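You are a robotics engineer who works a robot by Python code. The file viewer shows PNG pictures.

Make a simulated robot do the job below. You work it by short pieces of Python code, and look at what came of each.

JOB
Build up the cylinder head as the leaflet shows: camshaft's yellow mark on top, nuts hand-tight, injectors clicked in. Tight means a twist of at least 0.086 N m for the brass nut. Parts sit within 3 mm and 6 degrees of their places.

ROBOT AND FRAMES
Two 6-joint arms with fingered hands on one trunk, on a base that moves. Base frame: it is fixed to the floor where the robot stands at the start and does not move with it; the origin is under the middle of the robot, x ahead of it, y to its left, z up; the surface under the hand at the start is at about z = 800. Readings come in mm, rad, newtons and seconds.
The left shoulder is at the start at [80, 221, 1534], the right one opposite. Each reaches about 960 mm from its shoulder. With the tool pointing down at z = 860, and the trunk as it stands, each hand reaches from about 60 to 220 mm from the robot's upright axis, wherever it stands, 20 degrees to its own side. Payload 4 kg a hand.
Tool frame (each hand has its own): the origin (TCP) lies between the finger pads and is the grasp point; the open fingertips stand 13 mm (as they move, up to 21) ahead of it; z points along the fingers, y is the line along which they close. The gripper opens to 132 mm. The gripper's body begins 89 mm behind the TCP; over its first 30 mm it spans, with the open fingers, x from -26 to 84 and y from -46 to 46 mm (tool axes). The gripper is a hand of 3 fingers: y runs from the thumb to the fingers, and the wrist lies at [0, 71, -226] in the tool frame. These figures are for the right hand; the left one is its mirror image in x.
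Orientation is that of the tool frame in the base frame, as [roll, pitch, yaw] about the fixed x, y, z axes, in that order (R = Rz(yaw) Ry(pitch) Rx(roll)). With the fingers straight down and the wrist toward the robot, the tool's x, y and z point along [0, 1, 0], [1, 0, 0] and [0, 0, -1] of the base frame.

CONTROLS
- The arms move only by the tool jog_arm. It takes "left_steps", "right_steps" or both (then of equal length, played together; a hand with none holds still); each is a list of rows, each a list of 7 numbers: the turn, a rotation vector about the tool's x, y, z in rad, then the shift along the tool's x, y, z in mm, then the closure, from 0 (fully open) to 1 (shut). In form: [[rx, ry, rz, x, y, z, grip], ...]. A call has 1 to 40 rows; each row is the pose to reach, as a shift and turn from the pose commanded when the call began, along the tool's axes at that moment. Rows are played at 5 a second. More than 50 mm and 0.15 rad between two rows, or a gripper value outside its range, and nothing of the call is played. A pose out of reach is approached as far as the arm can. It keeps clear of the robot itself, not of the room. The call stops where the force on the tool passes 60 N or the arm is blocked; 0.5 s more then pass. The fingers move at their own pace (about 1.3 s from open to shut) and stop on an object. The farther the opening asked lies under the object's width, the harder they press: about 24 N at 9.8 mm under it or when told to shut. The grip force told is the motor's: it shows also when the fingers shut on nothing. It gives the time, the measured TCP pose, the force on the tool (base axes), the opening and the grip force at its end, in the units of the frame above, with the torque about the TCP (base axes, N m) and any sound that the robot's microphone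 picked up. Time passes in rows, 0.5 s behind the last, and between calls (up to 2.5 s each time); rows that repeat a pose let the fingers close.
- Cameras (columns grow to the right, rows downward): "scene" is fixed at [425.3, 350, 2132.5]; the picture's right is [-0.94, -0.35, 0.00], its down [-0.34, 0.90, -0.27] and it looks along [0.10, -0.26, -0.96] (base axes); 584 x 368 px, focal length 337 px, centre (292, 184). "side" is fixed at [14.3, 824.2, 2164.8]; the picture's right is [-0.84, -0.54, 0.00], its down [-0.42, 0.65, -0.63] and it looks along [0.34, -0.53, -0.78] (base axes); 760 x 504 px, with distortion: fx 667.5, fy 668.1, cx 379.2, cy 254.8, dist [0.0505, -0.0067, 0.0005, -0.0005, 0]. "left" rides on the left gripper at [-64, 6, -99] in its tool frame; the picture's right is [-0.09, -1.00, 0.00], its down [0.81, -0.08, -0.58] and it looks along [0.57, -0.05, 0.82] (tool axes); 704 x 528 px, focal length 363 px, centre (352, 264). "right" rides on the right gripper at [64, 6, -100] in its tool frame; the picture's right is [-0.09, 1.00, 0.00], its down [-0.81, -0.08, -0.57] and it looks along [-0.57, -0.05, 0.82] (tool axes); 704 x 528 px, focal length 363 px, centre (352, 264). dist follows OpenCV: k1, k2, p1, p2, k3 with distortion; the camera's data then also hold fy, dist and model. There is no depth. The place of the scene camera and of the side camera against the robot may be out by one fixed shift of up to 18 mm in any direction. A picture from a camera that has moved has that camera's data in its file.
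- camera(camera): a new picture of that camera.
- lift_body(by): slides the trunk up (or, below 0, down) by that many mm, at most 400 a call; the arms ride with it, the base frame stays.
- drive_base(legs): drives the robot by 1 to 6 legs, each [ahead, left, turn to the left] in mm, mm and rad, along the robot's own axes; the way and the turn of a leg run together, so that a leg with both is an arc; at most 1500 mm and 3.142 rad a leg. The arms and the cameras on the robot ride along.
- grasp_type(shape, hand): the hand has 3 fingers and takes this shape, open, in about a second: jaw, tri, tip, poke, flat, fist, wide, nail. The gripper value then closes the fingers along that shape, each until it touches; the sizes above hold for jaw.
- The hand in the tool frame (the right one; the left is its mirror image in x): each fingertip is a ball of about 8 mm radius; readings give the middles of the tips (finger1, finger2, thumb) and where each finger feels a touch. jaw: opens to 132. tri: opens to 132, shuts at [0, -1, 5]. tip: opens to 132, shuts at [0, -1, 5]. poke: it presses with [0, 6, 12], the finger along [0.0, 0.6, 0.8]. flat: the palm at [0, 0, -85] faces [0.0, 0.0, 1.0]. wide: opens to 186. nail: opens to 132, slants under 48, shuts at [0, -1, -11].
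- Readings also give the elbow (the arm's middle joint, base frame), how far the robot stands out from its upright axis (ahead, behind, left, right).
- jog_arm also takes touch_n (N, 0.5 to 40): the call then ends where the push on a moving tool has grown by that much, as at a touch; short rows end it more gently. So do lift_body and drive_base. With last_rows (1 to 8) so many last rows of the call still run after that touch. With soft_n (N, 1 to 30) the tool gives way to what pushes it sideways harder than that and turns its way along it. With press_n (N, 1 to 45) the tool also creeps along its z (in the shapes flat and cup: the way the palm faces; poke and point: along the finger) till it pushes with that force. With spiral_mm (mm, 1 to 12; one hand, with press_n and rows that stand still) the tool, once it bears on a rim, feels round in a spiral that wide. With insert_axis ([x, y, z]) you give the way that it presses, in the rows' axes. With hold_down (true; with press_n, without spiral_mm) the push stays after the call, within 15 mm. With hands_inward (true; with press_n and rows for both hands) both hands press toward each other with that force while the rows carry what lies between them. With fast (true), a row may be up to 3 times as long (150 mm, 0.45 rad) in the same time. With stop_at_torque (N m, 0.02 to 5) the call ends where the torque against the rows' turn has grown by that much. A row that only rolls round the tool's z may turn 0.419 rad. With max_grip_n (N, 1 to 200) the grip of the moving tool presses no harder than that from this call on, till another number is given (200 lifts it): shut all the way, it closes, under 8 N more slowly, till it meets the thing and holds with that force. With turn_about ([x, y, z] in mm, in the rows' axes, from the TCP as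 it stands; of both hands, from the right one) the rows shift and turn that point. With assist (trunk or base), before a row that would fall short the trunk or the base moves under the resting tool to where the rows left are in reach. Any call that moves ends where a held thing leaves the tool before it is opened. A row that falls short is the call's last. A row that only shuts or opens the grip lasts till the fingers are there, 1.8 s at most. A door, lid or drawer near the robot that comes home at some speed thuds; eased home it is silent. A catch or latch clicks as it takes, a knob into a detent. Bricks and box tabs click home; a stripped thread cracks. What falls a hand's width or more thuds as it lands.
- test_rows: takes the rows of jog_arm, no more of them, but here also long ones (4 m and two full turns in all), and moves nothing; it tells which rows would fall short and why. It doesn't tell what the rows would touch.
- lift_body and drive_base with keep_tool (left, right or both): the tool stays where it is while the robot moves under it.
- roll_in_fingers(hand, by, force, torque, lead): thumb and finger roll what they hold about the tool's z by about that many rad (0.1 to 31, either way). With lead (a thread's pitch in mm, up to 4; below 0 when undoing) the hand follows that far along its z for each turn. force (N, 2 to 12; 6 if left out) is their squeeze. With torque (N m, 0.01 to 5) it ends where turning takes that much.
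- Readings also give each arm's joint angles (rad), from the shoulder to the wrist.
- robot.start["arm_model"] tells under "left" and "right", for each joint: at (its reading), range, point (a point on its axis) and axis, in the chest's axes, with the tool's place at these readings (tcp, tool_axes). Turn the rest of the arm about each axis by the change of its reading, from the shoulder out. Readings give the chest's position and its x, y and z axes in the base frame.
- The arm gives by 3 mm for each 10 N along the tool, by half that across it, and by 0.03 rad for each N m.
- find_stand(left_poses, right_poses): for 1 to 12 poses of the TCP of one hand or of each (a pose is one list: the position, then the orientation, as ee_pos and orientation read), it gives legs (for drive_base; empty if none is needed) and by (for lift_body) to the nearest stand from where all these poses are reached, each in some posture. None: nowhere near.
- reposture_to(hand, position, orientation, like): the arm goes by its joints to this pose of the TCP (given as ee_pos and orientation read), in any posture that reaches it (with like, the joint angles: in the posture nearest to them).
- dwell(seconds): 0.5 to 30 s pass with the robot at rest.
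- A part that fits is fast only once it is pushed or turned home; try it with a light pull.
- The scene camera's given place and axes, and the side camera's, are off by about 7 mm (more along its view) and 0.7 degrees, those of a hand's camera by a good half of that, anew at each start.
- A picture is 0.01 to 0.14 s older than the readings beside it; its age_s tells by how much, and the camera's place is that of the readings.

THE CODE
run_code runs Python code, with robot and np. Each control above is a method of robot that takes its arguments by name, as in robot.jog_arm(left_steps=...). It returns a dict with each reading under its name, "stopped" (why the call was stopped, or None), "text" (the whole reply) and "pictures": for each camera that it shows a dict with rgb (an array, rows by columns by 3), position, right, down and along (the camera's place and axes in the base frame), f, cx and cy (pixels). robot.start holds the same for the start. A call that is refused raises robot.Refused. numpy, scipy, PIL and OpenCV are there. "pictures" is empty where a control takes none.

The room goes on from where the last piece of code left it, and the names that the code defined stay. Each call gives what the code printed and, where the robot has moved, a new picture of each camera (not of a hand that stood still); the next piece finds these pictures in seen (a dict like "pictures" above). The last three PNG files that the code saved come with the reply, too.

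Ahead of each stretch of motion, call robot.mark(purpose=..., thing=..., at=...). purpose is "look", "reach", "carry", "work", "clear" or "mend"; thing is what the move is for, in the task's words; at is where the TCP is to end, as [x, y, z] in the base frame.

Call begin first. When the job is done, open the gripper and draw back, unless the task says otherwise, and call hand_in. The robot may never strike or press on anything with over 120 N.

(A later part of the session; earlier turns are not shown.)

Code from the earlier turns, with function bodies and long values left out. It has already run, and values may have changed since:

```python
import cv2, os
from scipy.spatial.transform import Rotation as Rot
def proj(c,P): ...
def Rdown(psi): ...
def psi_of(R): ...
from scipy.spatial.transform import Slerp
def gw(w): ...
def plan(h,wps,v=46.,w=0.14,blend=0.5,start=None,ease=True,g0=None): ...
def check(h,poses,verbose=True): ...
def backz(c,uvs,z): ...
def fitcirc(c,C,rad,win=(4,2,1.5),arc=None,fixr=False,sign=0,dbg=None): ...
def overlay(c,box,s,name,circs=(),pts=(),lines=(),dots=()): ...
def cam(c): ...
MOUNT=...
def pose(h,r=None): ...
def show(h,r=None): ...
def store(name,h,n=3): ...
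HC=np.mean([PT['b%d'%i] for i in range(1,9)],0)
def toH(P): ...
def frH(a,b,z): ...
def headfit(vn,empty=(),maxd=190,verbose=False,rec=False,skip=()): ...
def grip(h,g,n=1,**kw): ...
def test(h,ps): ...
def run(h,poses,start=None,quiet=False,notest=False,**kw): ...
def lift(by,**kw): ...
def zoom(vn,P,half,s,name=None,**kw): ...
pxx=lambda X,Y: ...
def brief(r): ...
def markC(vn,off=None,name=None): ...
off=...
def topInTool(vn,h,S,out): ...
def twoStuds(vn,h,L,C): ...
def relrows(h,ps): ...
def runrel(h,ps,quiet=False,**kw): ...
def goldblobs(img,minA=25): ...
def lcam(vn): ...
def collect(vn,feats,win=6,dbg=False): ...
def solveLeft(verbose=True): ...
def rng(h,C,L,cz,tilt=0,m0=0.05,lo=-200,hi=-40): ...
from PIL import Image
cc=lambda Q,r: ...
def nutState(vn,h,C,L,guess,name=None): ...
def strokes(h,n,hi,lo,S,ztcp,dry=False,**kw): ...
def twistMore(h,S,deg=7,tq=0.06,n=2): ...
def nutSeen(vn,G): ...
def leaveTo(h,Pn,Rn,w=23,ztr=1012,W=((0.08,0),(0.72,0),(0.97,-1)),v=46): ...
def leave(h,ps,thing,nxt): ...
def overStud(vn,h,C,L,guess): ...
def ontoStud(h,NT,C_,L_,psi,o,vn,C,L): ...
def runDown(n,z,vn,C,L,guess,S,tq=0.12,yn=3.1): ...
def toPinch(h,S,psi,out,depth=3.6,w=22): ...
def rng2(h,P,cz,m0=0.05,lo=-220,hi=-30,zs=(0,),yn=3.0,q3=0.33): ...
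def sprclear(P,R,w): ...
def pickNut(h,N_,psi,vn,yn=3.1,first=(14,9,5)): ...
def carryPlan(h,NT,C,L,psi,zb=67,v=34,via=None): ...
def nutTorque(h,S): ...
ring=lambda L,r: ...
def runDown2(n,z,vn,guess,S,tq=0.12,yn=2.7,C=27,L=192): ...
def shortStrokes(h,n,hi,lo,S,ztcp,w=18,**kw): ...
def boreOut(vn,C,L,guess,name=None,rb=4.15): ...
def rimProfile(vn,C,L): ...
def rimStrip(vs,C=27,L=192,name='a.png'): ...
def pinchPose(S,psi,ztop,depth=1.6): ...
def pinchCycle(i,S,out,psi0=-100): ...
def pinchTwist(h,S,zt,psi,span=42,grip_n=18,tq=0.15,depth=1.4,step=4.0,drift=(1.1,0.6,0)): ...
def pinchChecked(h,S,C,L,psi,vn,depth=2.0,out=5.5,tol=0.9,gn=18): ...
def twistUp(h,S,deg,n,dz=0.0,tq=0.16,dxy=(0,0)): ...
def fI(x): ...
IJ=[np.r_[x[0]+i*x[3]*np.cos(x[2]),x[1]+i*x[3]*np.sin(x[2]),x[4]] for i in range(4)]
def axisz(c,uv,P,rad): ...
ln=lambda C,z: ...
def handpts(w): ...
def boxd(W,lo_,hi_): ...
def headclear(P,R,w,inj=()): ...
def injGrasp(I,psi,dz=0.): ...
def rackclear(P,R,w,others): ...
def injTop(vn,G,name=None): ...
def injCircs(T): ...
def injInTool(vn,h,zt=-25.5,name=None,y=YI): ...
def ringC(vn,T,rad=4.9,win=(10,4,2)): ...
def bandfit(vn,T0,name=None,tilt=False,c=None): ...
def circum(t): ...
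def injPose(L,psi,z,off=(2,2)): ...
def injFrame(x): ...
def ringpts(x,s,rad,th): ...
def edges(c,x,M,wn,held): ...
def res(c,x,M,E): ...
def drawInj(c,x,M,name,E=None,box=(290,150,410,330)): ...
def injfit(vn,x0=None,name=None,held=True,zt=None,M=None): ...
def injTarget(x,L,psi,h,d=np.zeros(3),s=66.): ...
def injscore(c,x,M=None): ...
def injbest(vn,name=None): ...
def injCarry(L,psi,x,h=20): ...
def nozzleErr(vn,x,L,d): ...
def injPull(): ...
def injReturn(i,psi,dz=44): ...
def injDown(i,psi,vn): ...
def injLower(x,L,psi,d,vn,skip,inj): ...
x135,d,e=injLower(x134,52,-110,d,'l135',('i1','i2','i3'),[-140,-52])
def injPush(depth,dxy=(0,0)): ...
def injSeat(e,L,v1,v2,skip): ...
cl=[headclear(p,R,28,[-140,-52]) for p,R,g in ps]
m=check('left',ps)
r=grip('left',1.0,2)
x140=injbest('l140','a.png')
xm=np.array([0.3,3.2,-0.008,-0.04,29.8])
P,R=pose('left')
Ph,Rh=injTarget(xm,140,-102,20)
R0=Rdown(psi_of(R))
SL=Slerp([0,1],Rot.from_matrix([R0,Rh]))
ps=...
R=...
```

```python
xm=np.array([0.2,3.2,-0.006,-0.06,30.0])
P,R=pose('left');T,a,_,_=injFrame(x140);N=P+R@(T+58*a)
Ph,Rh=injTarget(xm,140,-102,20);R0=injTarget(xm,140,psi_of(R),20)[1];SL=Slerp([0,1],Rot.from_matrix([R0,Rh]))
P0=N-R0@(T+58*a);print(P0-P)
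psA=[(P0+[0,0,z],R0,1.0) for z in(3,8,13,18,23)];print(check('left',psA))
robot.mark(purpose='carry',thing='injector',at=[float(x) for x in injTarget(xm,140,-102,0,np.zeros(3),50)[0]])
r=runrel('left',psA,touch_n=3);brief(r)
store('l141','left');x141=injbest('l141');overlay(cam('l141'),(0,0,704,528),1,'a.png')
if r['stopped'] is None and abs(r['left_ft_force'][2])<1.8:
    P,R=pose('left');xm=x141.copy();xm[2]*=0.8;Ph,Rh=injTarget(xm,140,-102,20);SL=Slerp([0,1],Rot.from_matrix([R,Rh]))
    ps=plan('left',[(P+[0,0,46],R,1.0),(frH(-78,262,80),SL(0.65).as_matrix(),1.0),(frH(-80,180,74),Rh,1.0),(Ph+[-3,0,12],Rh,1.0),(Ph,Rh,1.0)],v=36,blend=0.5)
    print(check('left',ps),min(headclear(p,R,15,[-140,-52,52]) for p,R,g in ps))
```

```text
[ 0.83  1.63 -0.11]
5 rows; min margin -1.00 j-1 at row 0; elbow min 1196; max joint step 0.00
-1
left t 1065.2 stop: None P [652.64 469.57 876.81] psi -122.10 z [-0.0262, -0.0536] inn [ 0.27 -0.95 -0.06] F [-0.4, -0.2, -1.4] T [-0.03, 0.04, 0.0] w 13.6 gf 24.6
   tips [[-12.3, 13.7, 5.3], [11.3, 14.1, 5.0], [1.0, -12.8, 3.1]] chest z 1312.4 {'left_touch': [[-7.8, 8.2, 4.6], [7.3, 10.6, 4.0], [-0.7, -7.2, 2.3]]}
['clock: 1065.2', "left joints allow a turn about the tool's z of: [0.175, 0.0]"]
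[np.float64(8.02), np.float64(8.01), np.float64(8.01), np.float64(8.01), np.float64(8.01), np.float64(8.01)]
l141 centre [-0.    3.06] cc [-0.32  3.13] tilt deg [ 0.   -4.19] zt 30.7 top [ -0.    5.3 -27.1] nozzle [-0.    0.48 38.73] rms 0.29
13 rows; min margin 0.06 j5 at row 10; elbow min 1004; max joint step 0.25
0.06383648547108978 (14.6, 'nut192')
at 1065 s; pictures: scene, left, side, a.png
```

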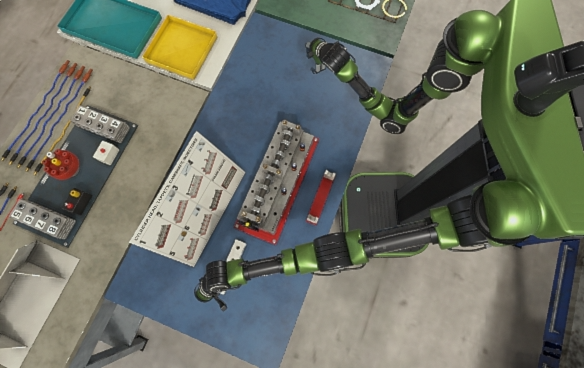

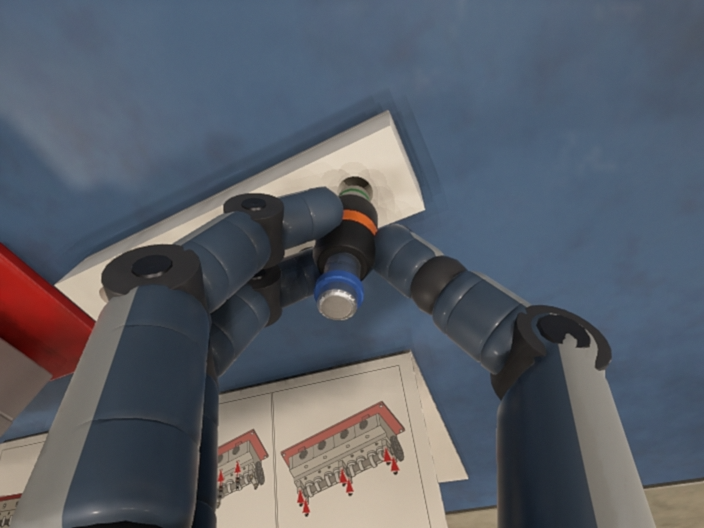

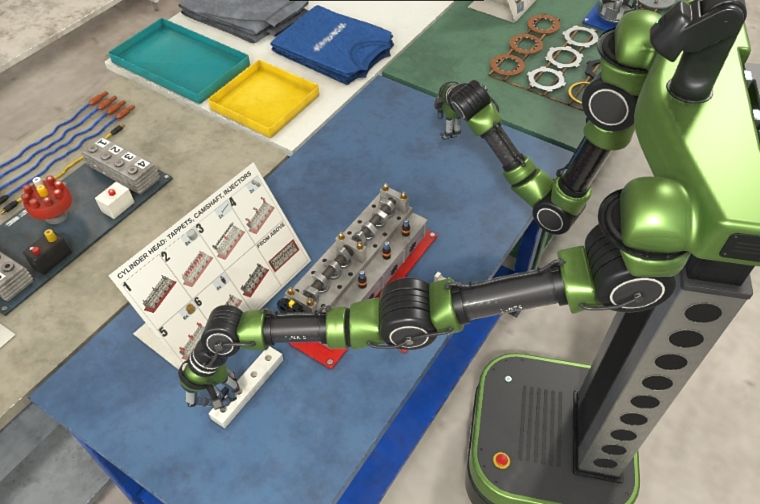

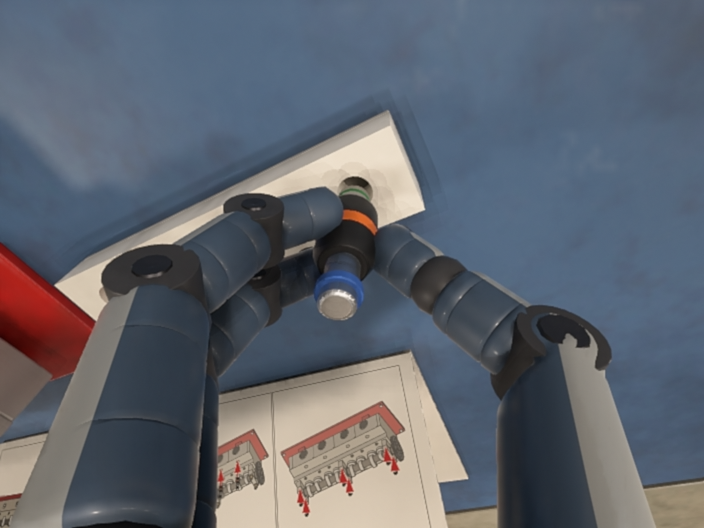

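```python
print([np.round(toH(p)).tolist() for p,R,g in ps[:3]])
r=run('left',ps);brief(r)
store('l142','left');d=headfit('l142',maxd=260,verbose=True,skip=('i1','i2','i3'));x142=injbest('l142','b.png');nozzleErr('l142',x142,140,d)
zoom('l142',frH(-68,140,-10),60,8,'a.png',circs=[(frH(-68,140,-18)+d,7.2)])
for psi in(-98,-100,-102,-104):
    Ps,Rs=injTarget(x142,140,psi,0,np.zeros(3),50);print(psi,check('left',[(Ps,Rs,1),(Ps+[0,0,22],Rs,1),(Ps+[0,0,42],Rs,1)],False),headclear(Ps,Rs,14,[52]),headclear(Ps,Rs,28,[52]),headclear(Ps+[0,0,25],Rs,28,[52]))
```

```text
[[21.0, 458.0, -6.0], [16.0, 447.0, 19.0], [2.0, 421.0, 31.0]]
left t 1069.2 stop: None P [558.7  156.   944.28] psi -102.05 z [-0.0153, -0.0728] inn [ 1.35 -0.79  0.81] F [-0.8, 0.1, -0.6] T [-0.02, -0.01, 0.03] w 13.5 gf 24.3
   tips [[-12.4, 12.7, 5.0], [11.3, 14.1, 5.0], [1.0, -12.8, 3.1]] chest z 1312.5 {'left_touch': [[-8.5, 8.7, 3.8], [8.7, 10.3, 4.0], [0.3, -8.6, 2.6]]}
['clock: 1069.2', "left joints allow a turn about the tool's z of: [1.047, -0.175]"]
[np.float64(7.91), np.float64(7.91), np.float64(7.91), np.float64(7.9), np.float64(7.9), np.float64(7.9)]
l142 centre [-0.38  2.79] cc [0.07 2.98] tilt deg [-0.07 -3.42] zt 31.5 top [ -0.34   4.67 -27.91] nozzle [-0.42  0.73 37.98] rms 0.29
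Traceback (most recent call last):
  File "code319", line 3, in <module>
    store('l142','left');d=headfit('l142',maxd=260,verbose=True,skip=('i1','i2','i3'));x142=injbest('l142','b.png');nozzleErr('l142',x142,140,d)
                                                                                                                    ~~~~~~~~~^^^^^^^^^^^^^^^^^^^
  File "code305", line 8, in nozzleErr
    P,R=VIEWS[vn]['pose'];T,a,_,_=injFrame(x);N=P+R@(T+66*a);e=N-(frH(-68,L,-18)+d);print('nozzle - hole',e,'axis',np.degrees((R@a)[:2]));return e
                                                                  ~~~~~~~~~~~~~~^~
TypeError: unsupported operand type(s) for +: 'float' and 'NoneType'
at 1069 s; pictures: scene, left, side, b.png
```

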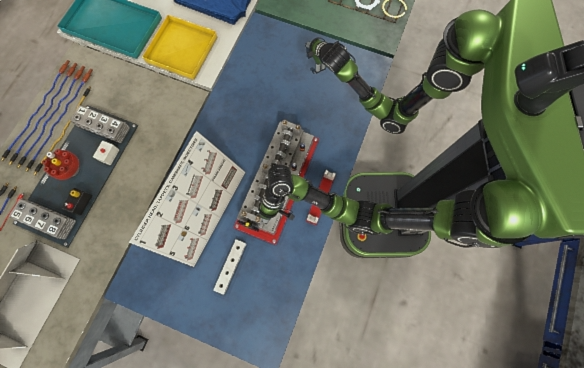

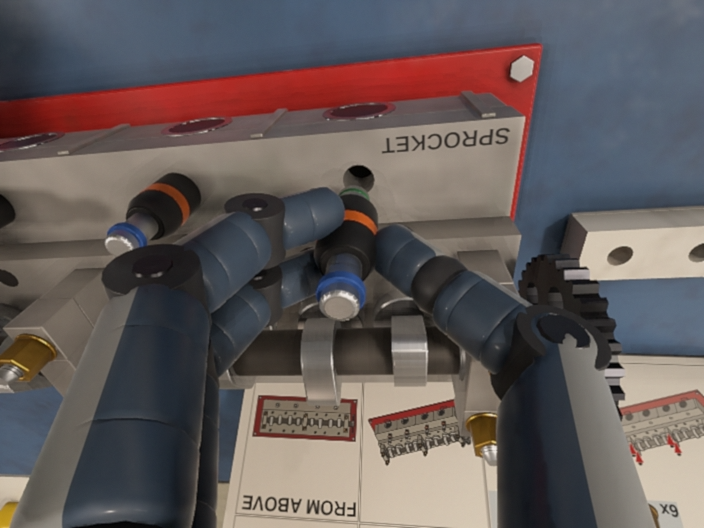

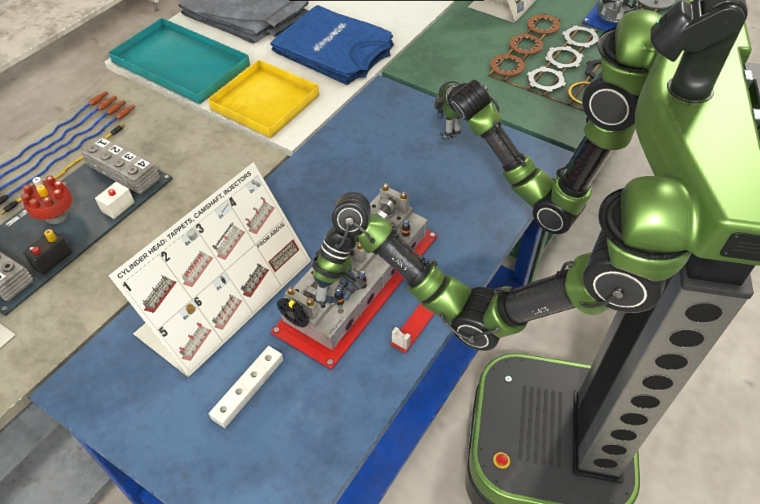

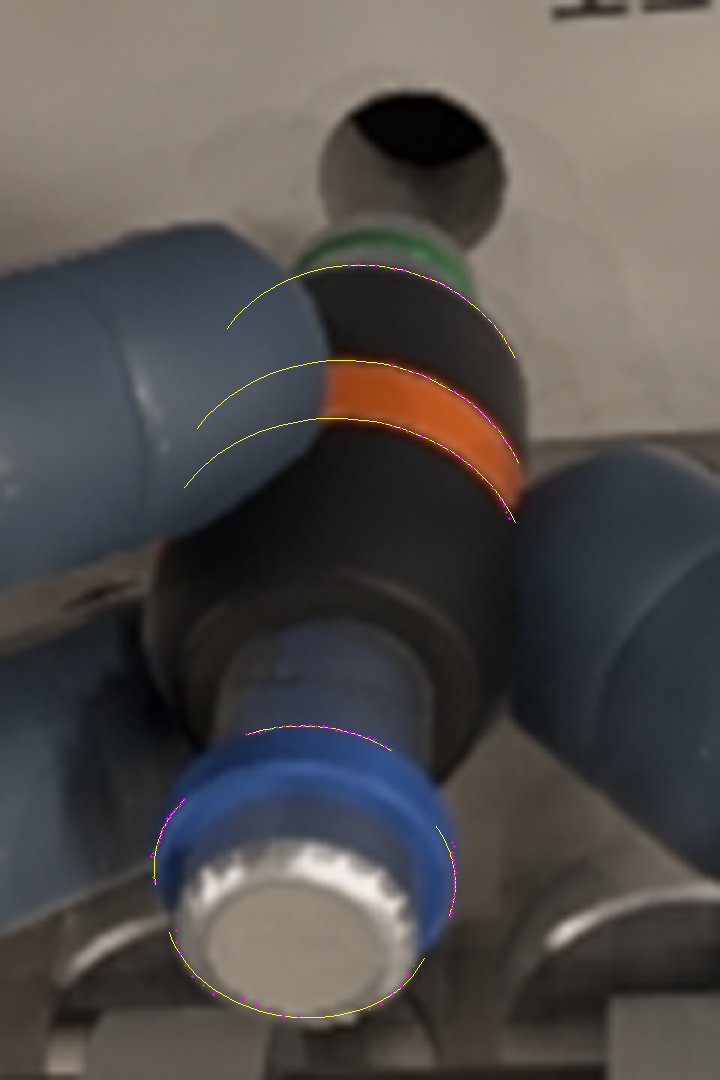

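```python
f=fitcirc(cam('l142'),frH(-68,140,-18),7.2,win=(6,2,1),sign=1);d=f[0]-frH(-68,140,-18);print(d,f[1:])
x142=injfit('l142',x142,zt=29.3)
nozzleErr('l142',x142,140,d)
zoom('l142',frH(-68,140,-10),60,8,'a.png',circs=[(frH(-68,140,-18)+d,7.2)])
for psi in(-98,-100,-102,-104):
    Ps,Rs=injTarget(x142,140,psi,0,np.zeros(3),50);print(psi,round(check('left',[(Ps,Rs,1),(Ps+[0,0,22],Rs,1),(Ps+[0,0,42],Rs,1)],False),2),headclear(Ps,Rs,14,[52]),headclear(Ps,Rs,28,[52]),headclear(Ps+[0,0,25],Rs,28,[52]),round(sprclear(Ps,Rs,28)))
```

```text
[-0.01  0.42  0.  ] (np.float64(7.18192800122841), 0.11475144252283677, 55)
l142 centre [-0.38  2.79] cc [0.07 2.98] tilt deg [-0.06 -3.43] zt 31.5 top [ -0.34   4.67 -27.91] nozzle [-0.42  0.72 37.97] rms 0.29
nozzle - hole [ 0.51 -1.12 21.34] axis [-0.22 -0.81]
-98 0.06 (4.9, 'deck') (5.7, 'deck') (14.4, 'nut192') 22
-100 0.07 (5.4, 'deck') (6.4, 'deck') (12.6, 'nut192') 21
-102 0.09 (5.8, 'deck') (7.2, 'deck') (10.7, 'nut192') 20
-104 0.11 (6.4, 'deck') (5.6, 'cap192') (8.9, 'nut192') 20
at 1069 s; pictures: a.png
```

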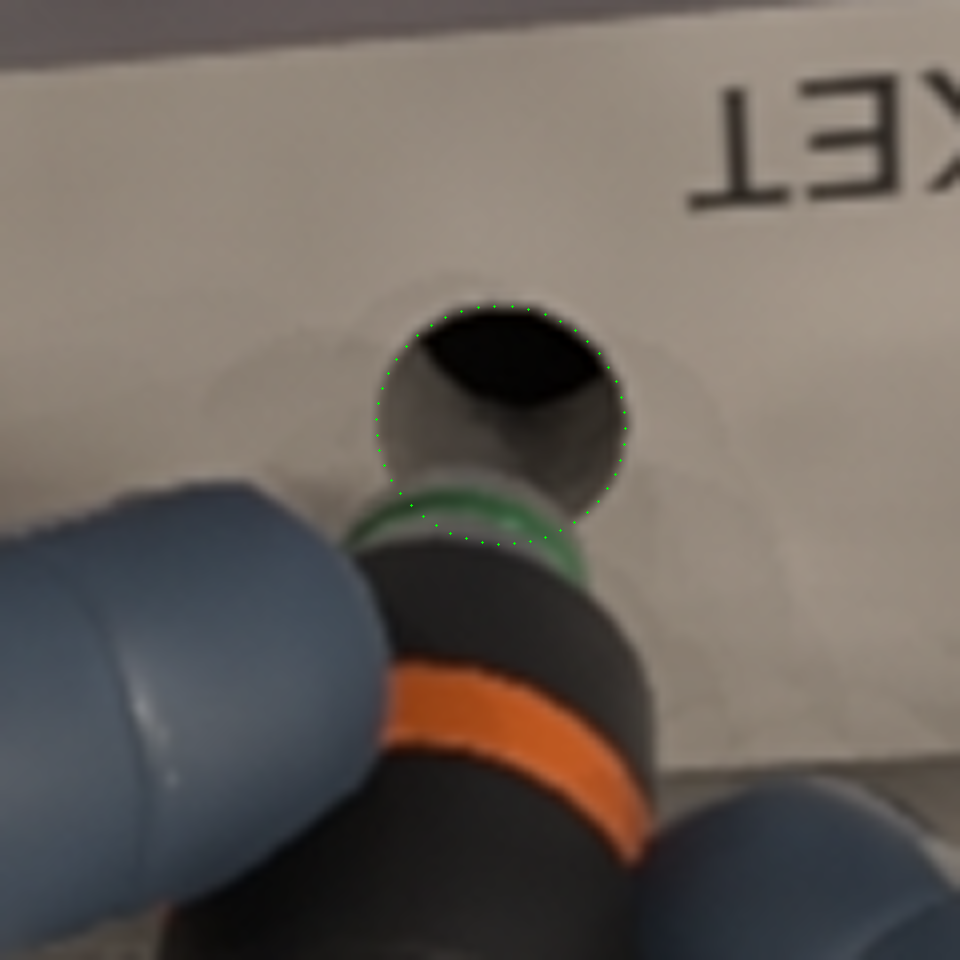

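```python
xi=x142.copy();xi[0]+=0.4;xi[4]=30.6;xi[2]=-0.006
P1,R1=injTarget(xi,140,-102,4.5,d)
ps=plan('left',[(P1,R1,1.0)],v=10);assert check('left',ps)>0.02
r=runrel('left',ps);brief(r)
store('l143','left');print(headfit('l143',maxd=260,verbose=True,skip=('i1','i2','i3','i4')));x143=injbest('l143','b.png')
f=fitcirc(cam('l143'),frH(-68,140,-18)+d,7.2,win=(3,1.5,1),sign=1,arc=(115,240),fixr=True);d2=f[0]-frH(-68,140,-18);print(d2,f[1:])
e=nozzleErr('l143',x143,140,d2);zoom('l143',frH(-68,140,-18),45,10,'a.png',circs=[(frH(-68,140,-18)+d2,7.2)])
```

```text
3 rows; min margin 0.11 j5 at row 0; elbow min 998; max joint step 0.02
left t 1070.1 stop: None P [557.83 156.56 928.83] psi -102.02 z [-0.0075, -0.0601] inn [ 0.8  -0.45  1.91] F [0.2, -0.9, -1.1] T [0.0, 0.0, 0.0] w 13.4 gf 24.0
   tips [[-12.4, 12.7, 5.0], [11.3, 14.1, 5.0], [1.0, -12.8, 3.1]] chest z 1312.5 {'left_touch': [[-7.9, 8.8, 4.4], [7.9, 10.6, 3.9], [1.0, -8.2, 3.9]]}
['clock: 1070.1', "left joints allow a turn about the tool's z of: [1.047, -0.175]"]
None
[np.float64(7.68), np.float64(7.68), np.float64(7.68), np.float64(7.68), np.float64(7.68), np.float64(7.68)]
l143 centre [-0.05  2.76] cc [0.07 2.98] tilt deg [-0.2  -3.46] zt 30.9 top [  0.06   4.62 -27.32] nozzle [-0.18  0.64 38.56] rms 0.34
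[-0.1   0.27  0.  ] (7.2, 0.10694740202317476, 60)
nozzle - hole [0.27 0.06 5.25] axis [ 0.09 -0.02]
at 1070 s; pictures: scene, left, side, b.png, a.png
```

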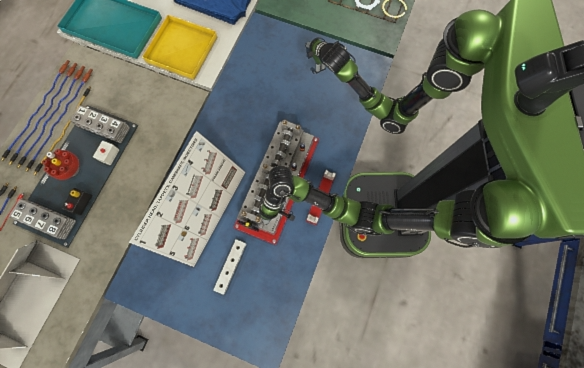

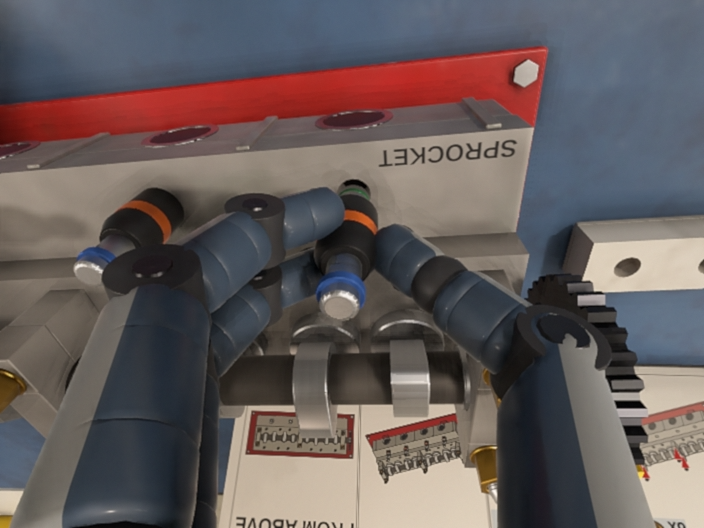

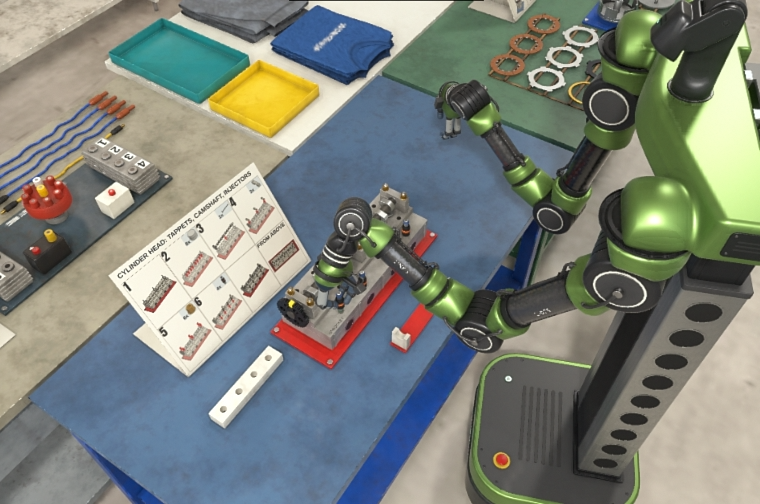

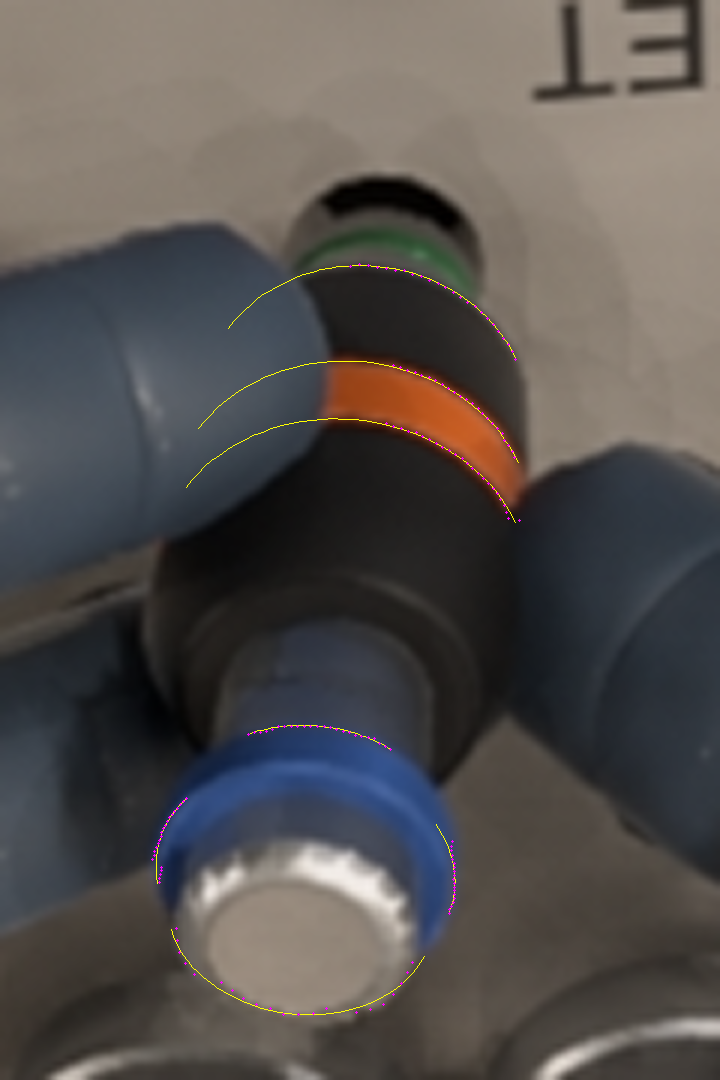

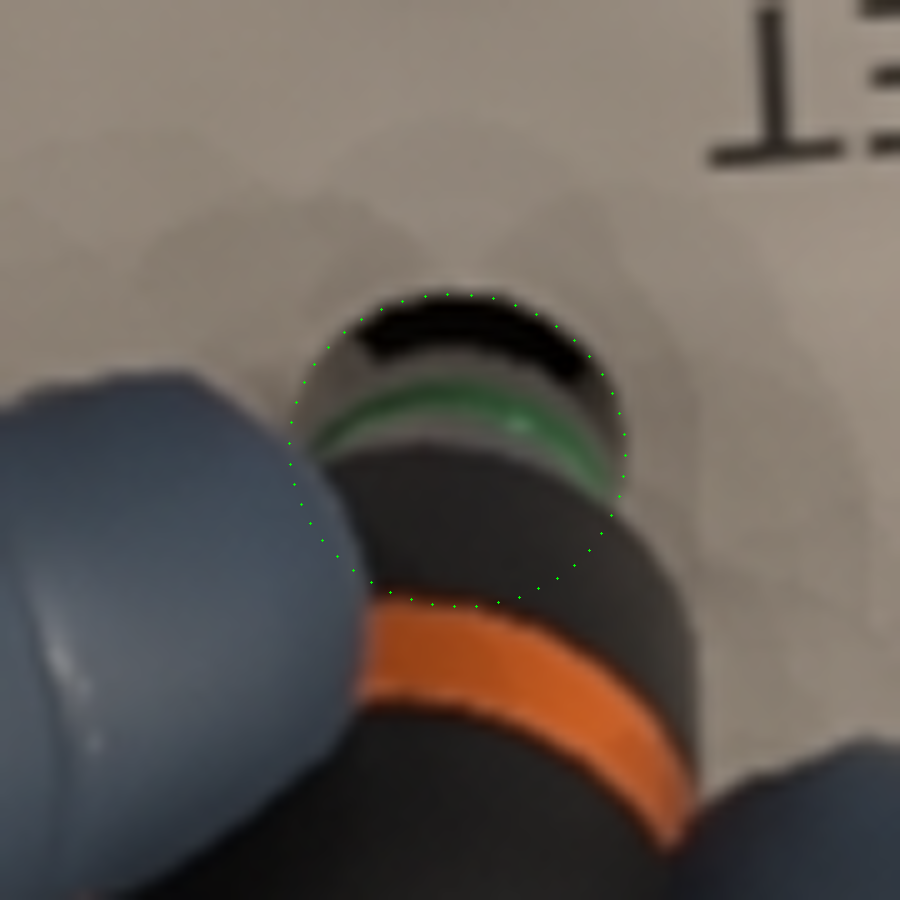

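```python
injSeat(e,140,'l144','l145',('i1','i2','i3','i4'))
```

```text
left t 1072.7 stop: stopped in row 10 (left hand): the force on the tool changed by as much as was asked; the commanded pose now lies on the row's line, as far along as the tool got P [557.78 156.46 909.49] psi -102.02 z [-0.0086, -0.0605] inn [ 0.25  0.23 -0.35] F [-0.3, -2.4, -0.4] T [-0.03, -0.01, 0.04] w 13.7 gf 23.5
   tips [[-11.6, 12.4, 4.1], [11.9, 14.0, 3.7], [1.0, -12.8, 3.1]] chest z 1312.4 {'left_touch': [[-7.1, 9.1, 3.8], [7.8, 9.9, 4.7], [0.6, -8.3, 2.9]], 'heard': 'snap', 'stopped in row 10 (left hand)': "the force on the tool changed by as much as was asked; the commanded pose now lies on the row's line, as far along as the tool got"}
['clock: 1072.7', "left joints allow a turn about the tool's z of: [1.047, -0.349]", 'heard: snap', "stopped in row 10 (left hand): the force on the tool changed by as much as was asked; the commanded pose now lies on the row's line, as far along as the tool got"]
[-67.34 143.16   6.36]
[np.float64(7.94), np.float64(7.94), np.float64(7.94), np.float64(7.93), np.float64(7.93), np.float64(7.93)]
l144 centre [0.27 2.75] cc [0.85 2.88] tilt deg [-0.42 -3.54] zt 30.2 top [  0.49   4.61 -26.69] nozzle [ 0.01  0.55 39.19] rms 0.31
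nozzle - hole [  0.28   0.24 -14.72] axis [-0.17  0.07]
left t 1074.4 stop: stopped in row 6 (left hand): the force on the tool changed by as much as was asked; the commanded pose now lies on the row's line, as far along as the tool got P [557.75 156.47 909.89] psi -102.02 z [-0.0089, -0.0606] inn [ 0.15  0.01 -1.08] F [0.4, -0.8, -1.3] T [0.0, 0.02, 0.03] w 13.7 gf 24.1
   tips [[-11.6, 12.4, 4.1], [11.9, 14.0, 3.7], [1.0, -12.8, 3.1]] chest z 1312.5 {'left_touch': [[-7.5, 9.2, 3.3], [8.5, 10.2, 3.5], [-0.5, -8.2, 3.6]], 'stopped in row 6 (left hand)': "the force on the tool changed by as much as was asked; the commanded pose now lies on the row's line, as far along as the tool got"}
['clock: 1074.4', "left joints allow a turn about the tool's z of: [1.047, -0.175]", "stopped in row 6 (left hand): the force on the tool changed by as much as was asked; the commanded pose now lies on the row's line, as far along as the tool got"]
[-67.38 143.16   6.77]
[np.float64(7.95), np.float64(7.95), np.float64(7.95), np.float64(7.95), np.float64(7.94), np.float64(7.94)]
l145 centre [0.18 2.72] cc [0.85 2.88] tilt deg [-0.36 -3.46] zt 30.4 top [  0.37   4.55 -26.87] nozzle [-0.05  0.58 39.01] rms 0.29
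nozzle - hole [  0.17   0.23 -14.14] axis [-0.15 -0.02]
at 1074 s; pictures: scene, left, side, b.png, c.png
```

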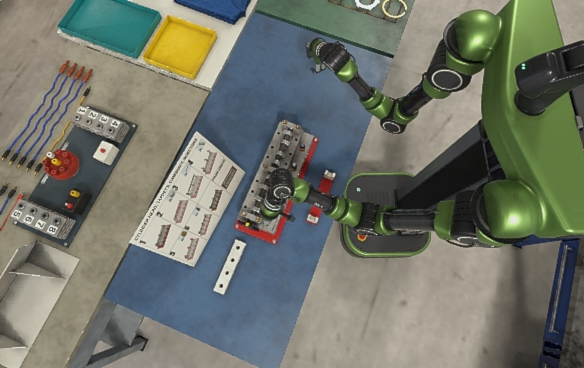

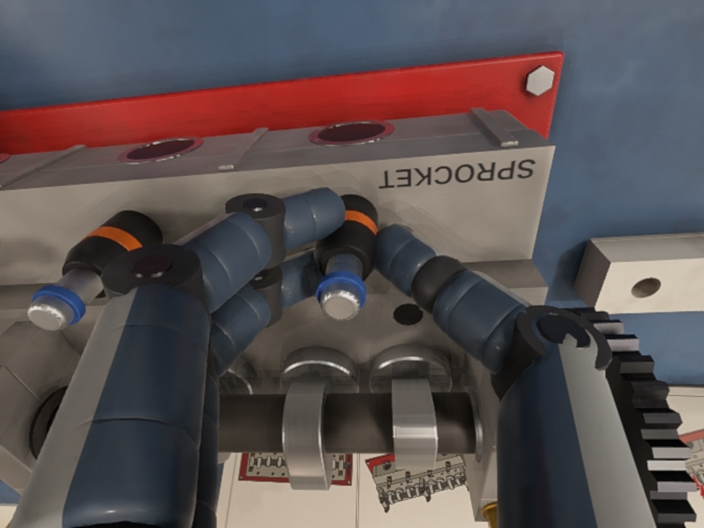

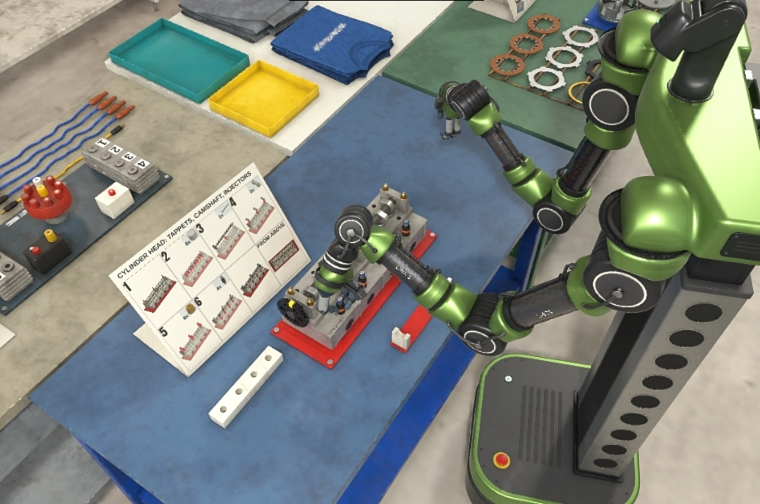

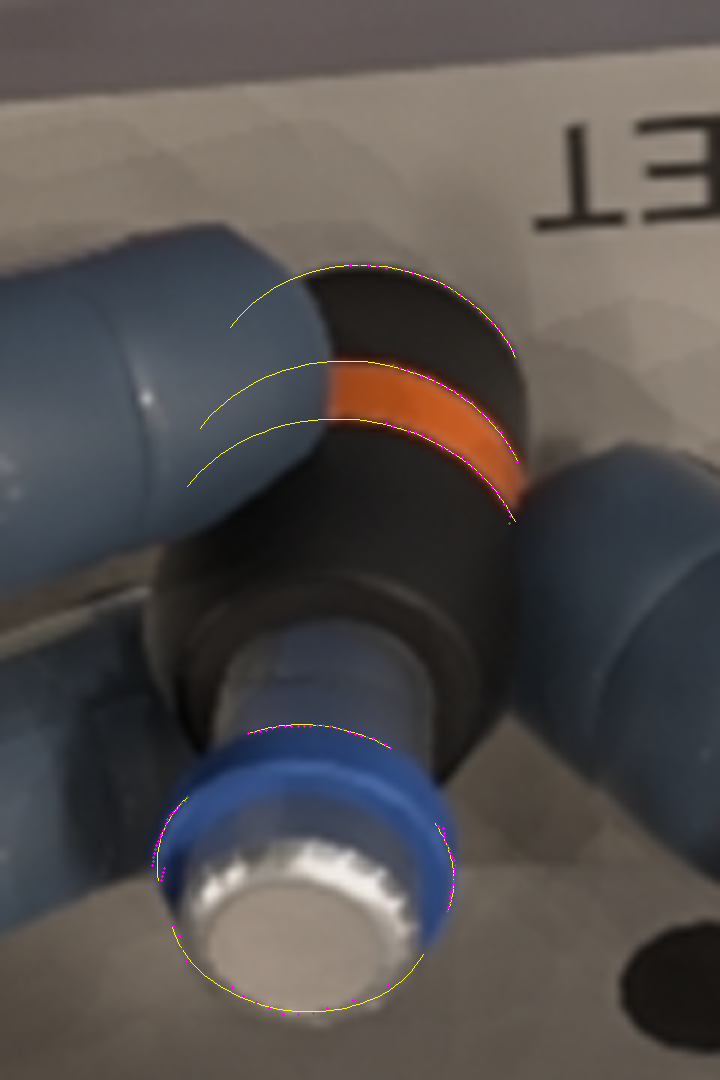

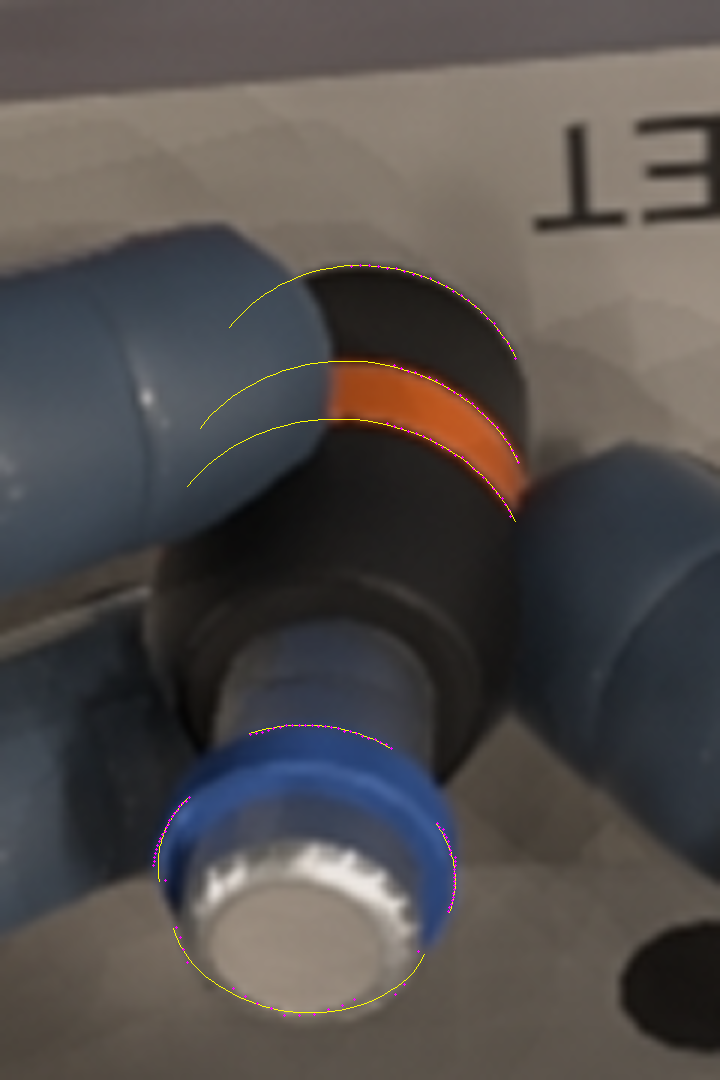

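```python
P,R=pose('left');g=gw(28)
Pe=frH(-60,235,165);Re=Rdown(-112)
ps=[(P,R,g),(P+[0,0,16],R,g),(P+[0,0,42],Rdown(-104),g)]+plan('left',[(P+[-2,0,62],Rdown(-105),g),(frH(-68,165,120),Rdown(-109),gw(60)),(Pe,Re,gw(100))],v=42,blend=0.4,g0=g,start=(P+[0,0,42],Rdown(-104)))
check('left',ps);print(test('left',ps))
for p,R_,g_ in ps: print(np.round(toH(p)),round(psi_of(R_)),round(132*(1-g_)),headclear(p,R_,132*(1-g_),[-140,-52,52]))
pm,Rm=MOUNT['left'];cc=dict(position=Pe+Re@pm,right=(Re@Rm)[:,0],down=(Re@Rm)[:,1],along=(Re@Rm)[:,2],f=363.,cx=352.,cy=264.)
print(proj(cc,[frH(0,224,65),frH(-68,140,0),frH(-68,52,0),frH(-68,-52,0),frH(0,0,50)]),toH(cc['position']))
```

```text
8 rows; min margin 0.06 j5 at row 5; elbow min 994; max joint step 0.10
True
[-67. 143.   7.] -102 28 (7.9, 'cap192')
[-67. 143.  23.] -102 28 (10.6, 'cap192')
[-67. 143.  49.] -104 28 (14.9, 'nut192')
[-69. 147.  72.] -105 30 (22.3, 'nut192')
[-68. 161. 108.] -108 53 (39.5, 'nut192')
[-65. 188. 135.] -110 73 (68.3, 'spr')
[-62. 222. 156.] -111 92 (89.9, 'nut192')
[-60. 235. 165.] -112 100 (96.8, 'nut192')
[[360.99 245.78]
 [224.08 148.35]
 [119.73 179.16]
 [  8.75 211.93]
 [ 82.73 300.82]] [-123.06  252.05  265.3 ]
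at 1074 s; pictures: scene, side
```

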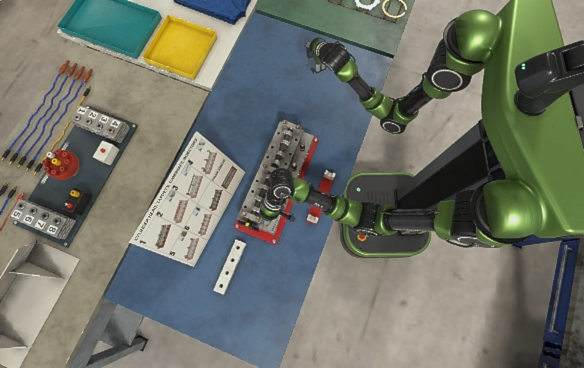

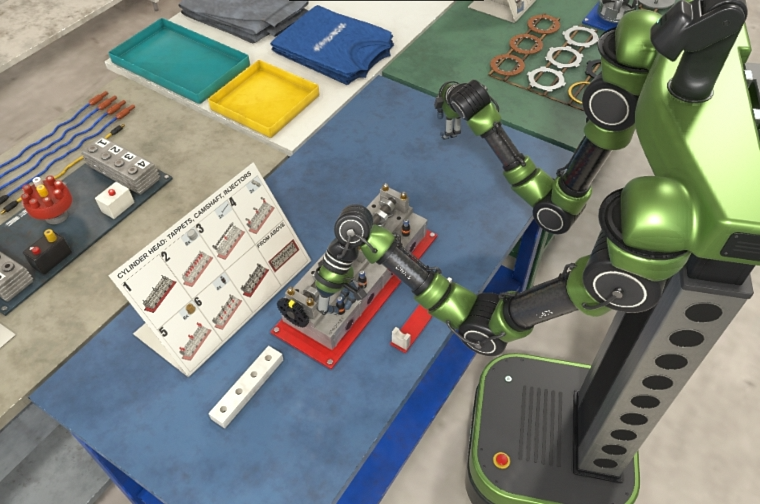

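```python
Pe=frH(-85,245,195);Re=Rdown(-118)
ps=[(P,R,g),(P+[0,0,16],R,g),(P+[0,0,42],Rdown(-104),g)]+plan('left',[(P+[-2,0,62],Rdown(-106),g),(frH(-72,165,120),Rdown(-112),gw(56)),(Pe,Re,0.0)],v=42,blend=0.4,g0=g,start=(P+[0,0,42],Rdown(-104)))
m=check('left',ps);cl=[headclear(p,R_,132*(1-g_),[-140,-52,52]) for p,R_,g_ in ps];print(cl);assert m>0.03 and test('left',ps)
robot.mark(purpose='clear',thing='injector',at=[float(x) for x in Pe])
r=grip('left',g);r=run('left',ps[1:]);brief(r)
store('l146','left');off=headfit('l146',maxd=300,verbose=True,skip=('i1','i2','i3','i4'))
markC('l146',off if off is not None else np.zeros(3))
zoom('l146',frH(0,224,65),60,7,'a.png',lines=[[frH(0,190,67)+(0 if off is None else off),frH(0,250,67)+(0 if off is None else off)]])
```

```text
9 rows; min margin 0.03 j5 at row 8; elbow min 994; max joint step 0.12
[(7.9, 'cap192'), (10.6, 'cap192'), (14.9, 'nut192'), (22.1, 'nut192'), (38.1, 'nut192'), (66.7, 'nut192'), (97.6, 'spr'), (129.5, 'nut192'), (140.1, 'nut192')]
Traceback (most recent call last):
  File "code324", line 3, in <module>
    m=check('left',ps);cl=[headclear(p,R_,132*(1-g_),[-140,-52,52]) for p,R_,g_ in ps];print(cl);assert m>0.03 and test('left',ps)
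                                                                                                        ^^^^^^^^^^^^^^^^^^^^^^^^^^
AssertionError
at 1074 s; pictures: none, as the robot has not moved
```

```python
Pe=frH(-80,255,188);Re=Rdown(-122)
ps=[(P,R,g),(P+[0,0,16],R,g),(P+[0,0,42],Rdown(-104),g)]+plan('left',[(P+[-2,0,62],Rdown(-106),g),(frH(-72,165,120),Rdown(-114),gw(56)),(Pe,Re,0.0)],v=42,blend=0.4,g0=g,start=(P+[0,0,42],Rdown(-104)))
m=check('left',ps);cl=[headclear(p,R_,132*(1-g_),[-140,-52,52]) for p,R_,g_ in ps];print(cl);assert m>0.03 and test('left',ps)
robot.mark(purpose='clear',thing='injector',at=[float(x) for x in Pe])
r=grip('left',g);r=run('left',ps[1:]);brief(r)
store('l146','left');off=headfit('l146',maxd=300,verbose=True,skip=('i1','i2','i3','i4'))
markC('l146',off if off is not None else np.zeros(3))
zoom('l146',frH(0,224,65),60,7,'a.png',lines=[[frH(0,190,67)+(0 if off is None else off),frH(0,250,67)+(0 if off is None else off)]])
```

```text
9 rows; min margin 0.07 j5 at row 8; elbow min 994; max joint step 0.13
[(7.9, 'cap192'), (10.6, 'cap192'), (14.9, 'nut192'), (22.1, 'nut192'), (38.1, 'nut192'), (65.8, 'nut192'), (94.1, 'spr'), (123.5, 'nut192'), (133.7, 'nut192')]
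left t 1076.0 stop: None P [557.74 156.52 909.87] psi -102.02 z [-0.0092, -0.0607] inn [-0.06  0.37 -0.16] F [0.2, 1.3, 0.1] T [0.0, -0.02, 0.0] w 30.8 gf 0.2
   tips [[-11.7, 22.3, 5.7], [11.8, 22.6, 4.7], [-0.1, -22.8, 2.3]] chest z 1312.5 {'left_mean force': [-0.06, -0.4, -0.44], 'right_mean force': [-0.08, 0.23, 0.1]}
left t 1078.1 stop: None P [ 548.71  269.17 1091.22] psi -122.03 z [-0.0002, -0.0023] inn [1.89 0.9  0.13] F [-0.1, -0.5, 0.3] T [0.01, -0.03, 0.0] w 130.4 gf 0.1
   tips [[-11.4, 73.0, 4.7], [12.3, 73.2, 4.5], [-0.2, -74.5, 4.3]] chest z 1312.5 {}
['clock: 1078.1', "left joints allow a turn about the tool's z of: [0.349, -0.175]"]
l146 mark turned by -1.75 deg (miss 0.9 px, area 203)
at 1078 s; pictures: scene, left, side, a.png
```

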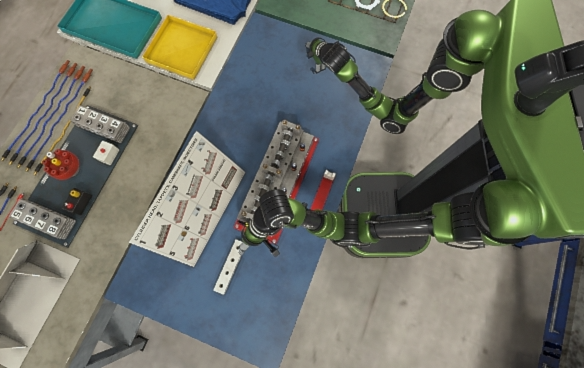

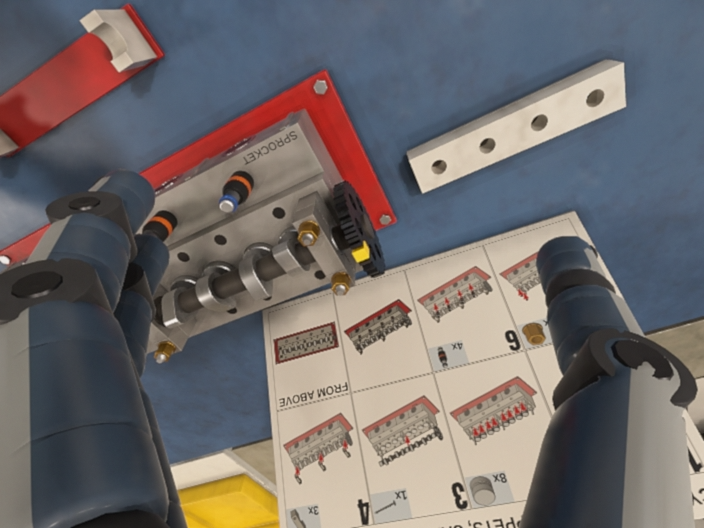

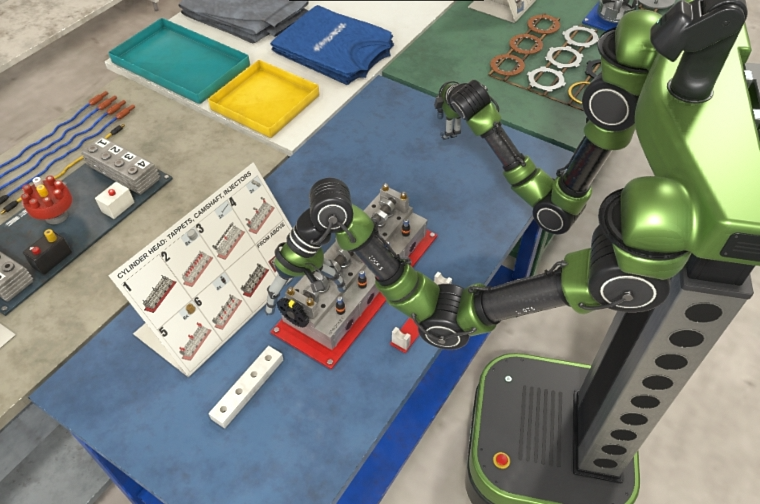

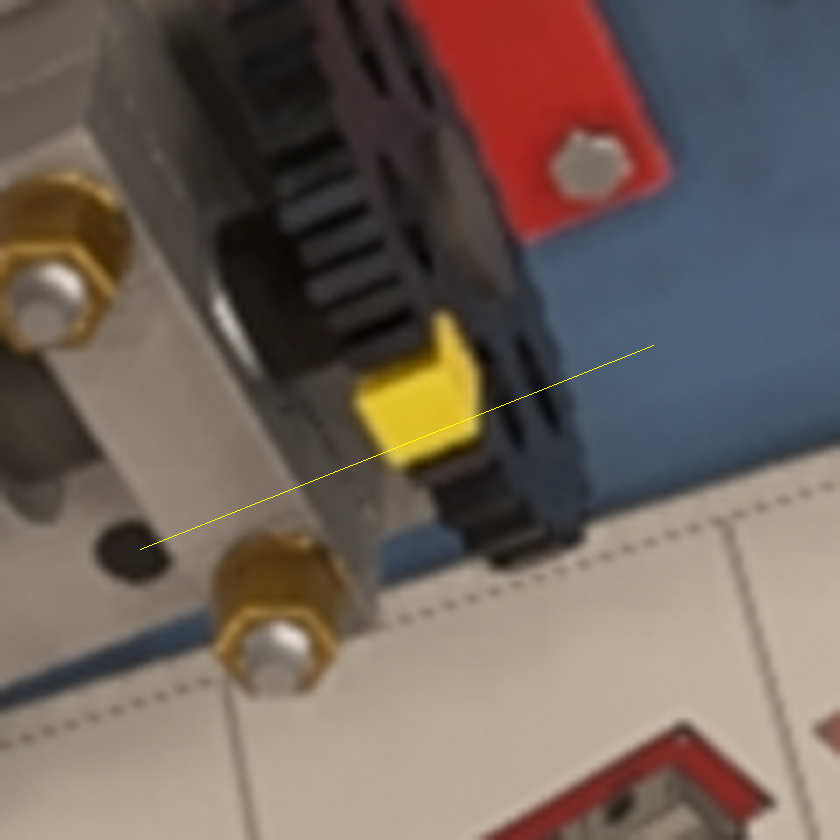

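```python
c=cam('l146');u,v=proj(c,frH(0,224,65))[0];x0=int(u-60);y0=int(v-60)
px=lambda p:np.array([x0+(p[0]+.5)/7,y0+(p[1]+.5)/7])
S=backz(c,np.array([px((44,306)),px((275,660))]),HC[2]+61);SH=np.array([toH(s) for s in S]);print('studs',SH,'mid',SH.mean(0))
Y=backz(c,np.array([px(p) for p in((357,398),(449,366),(480,430),(396,466))]),HC[2]+67.3);YH=np.array([toH(s) for s in Y]);print('mark',YH,YH.mean(0))
print('angle',np.degrees(np.arctan2(YH.mean(0)[0]-SH.mean(0)[0],43)))
for L in(140,52):
    f=fitcirc(c,frH(-68,L,32),4.4,win=(5,2,1.5),sign=-1);print(L,None if f is None else toH(f[0]))
def big(camname,box,s,name):
    im=np.mean([robot.camera(camera=camname)['pictures'][camname]['rgb'].astype(float) for _ in range(4)],0).astype(np.uint8)
    Image.fromarray(cv2.resize(im[box[1]:box[3],box[0]:box[2]],None,fx=s,fy=s,interpolation=cv2.INTER_CUBIC)).save(name)
big('side',(190,160,470,440),3.5,'a.png');big('scene',(200,100,360,300),5,'b.png');big('left',(120,60,420,380),3,'c.png')
show('right')
```

```text
studs [[-28.46 193.64  61.  ]
 [ 24.49 193.8   61.  ]] mid [ -1.98 193.72  61.  ]
mark [[ -7.6  219.85  67.3 ]
 [ -7.02 230.11  67.3 ]
 [  1.64 229.71  67.3 ]
 [  1.96 219.81  67.3 ]] [ -2.76 224.87  67.3 ]
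angle -1.0268987194751469
140 [-68.01 140.99  32.  ]
52 [-67.28  54.31  32.  ]
right t 1078.1 stop: None P [ 639.12 -473.01  948.07] psi 139.91 z [0.2596, -0.2197] inn [-0.52 -1.22  0.74] F [0.8, 0.1, -0.8] T [0.01, -0.01, 0.0] w 39.3 gf 0.0
   tips [[11.7, 27.7, 5.4], [-12.3, 27.9, 4.8], [-0.1, -29.1, 3.5]] chest z 1312.5 {}
at 1078 s; pictures: a.png, b.png, c.png
```

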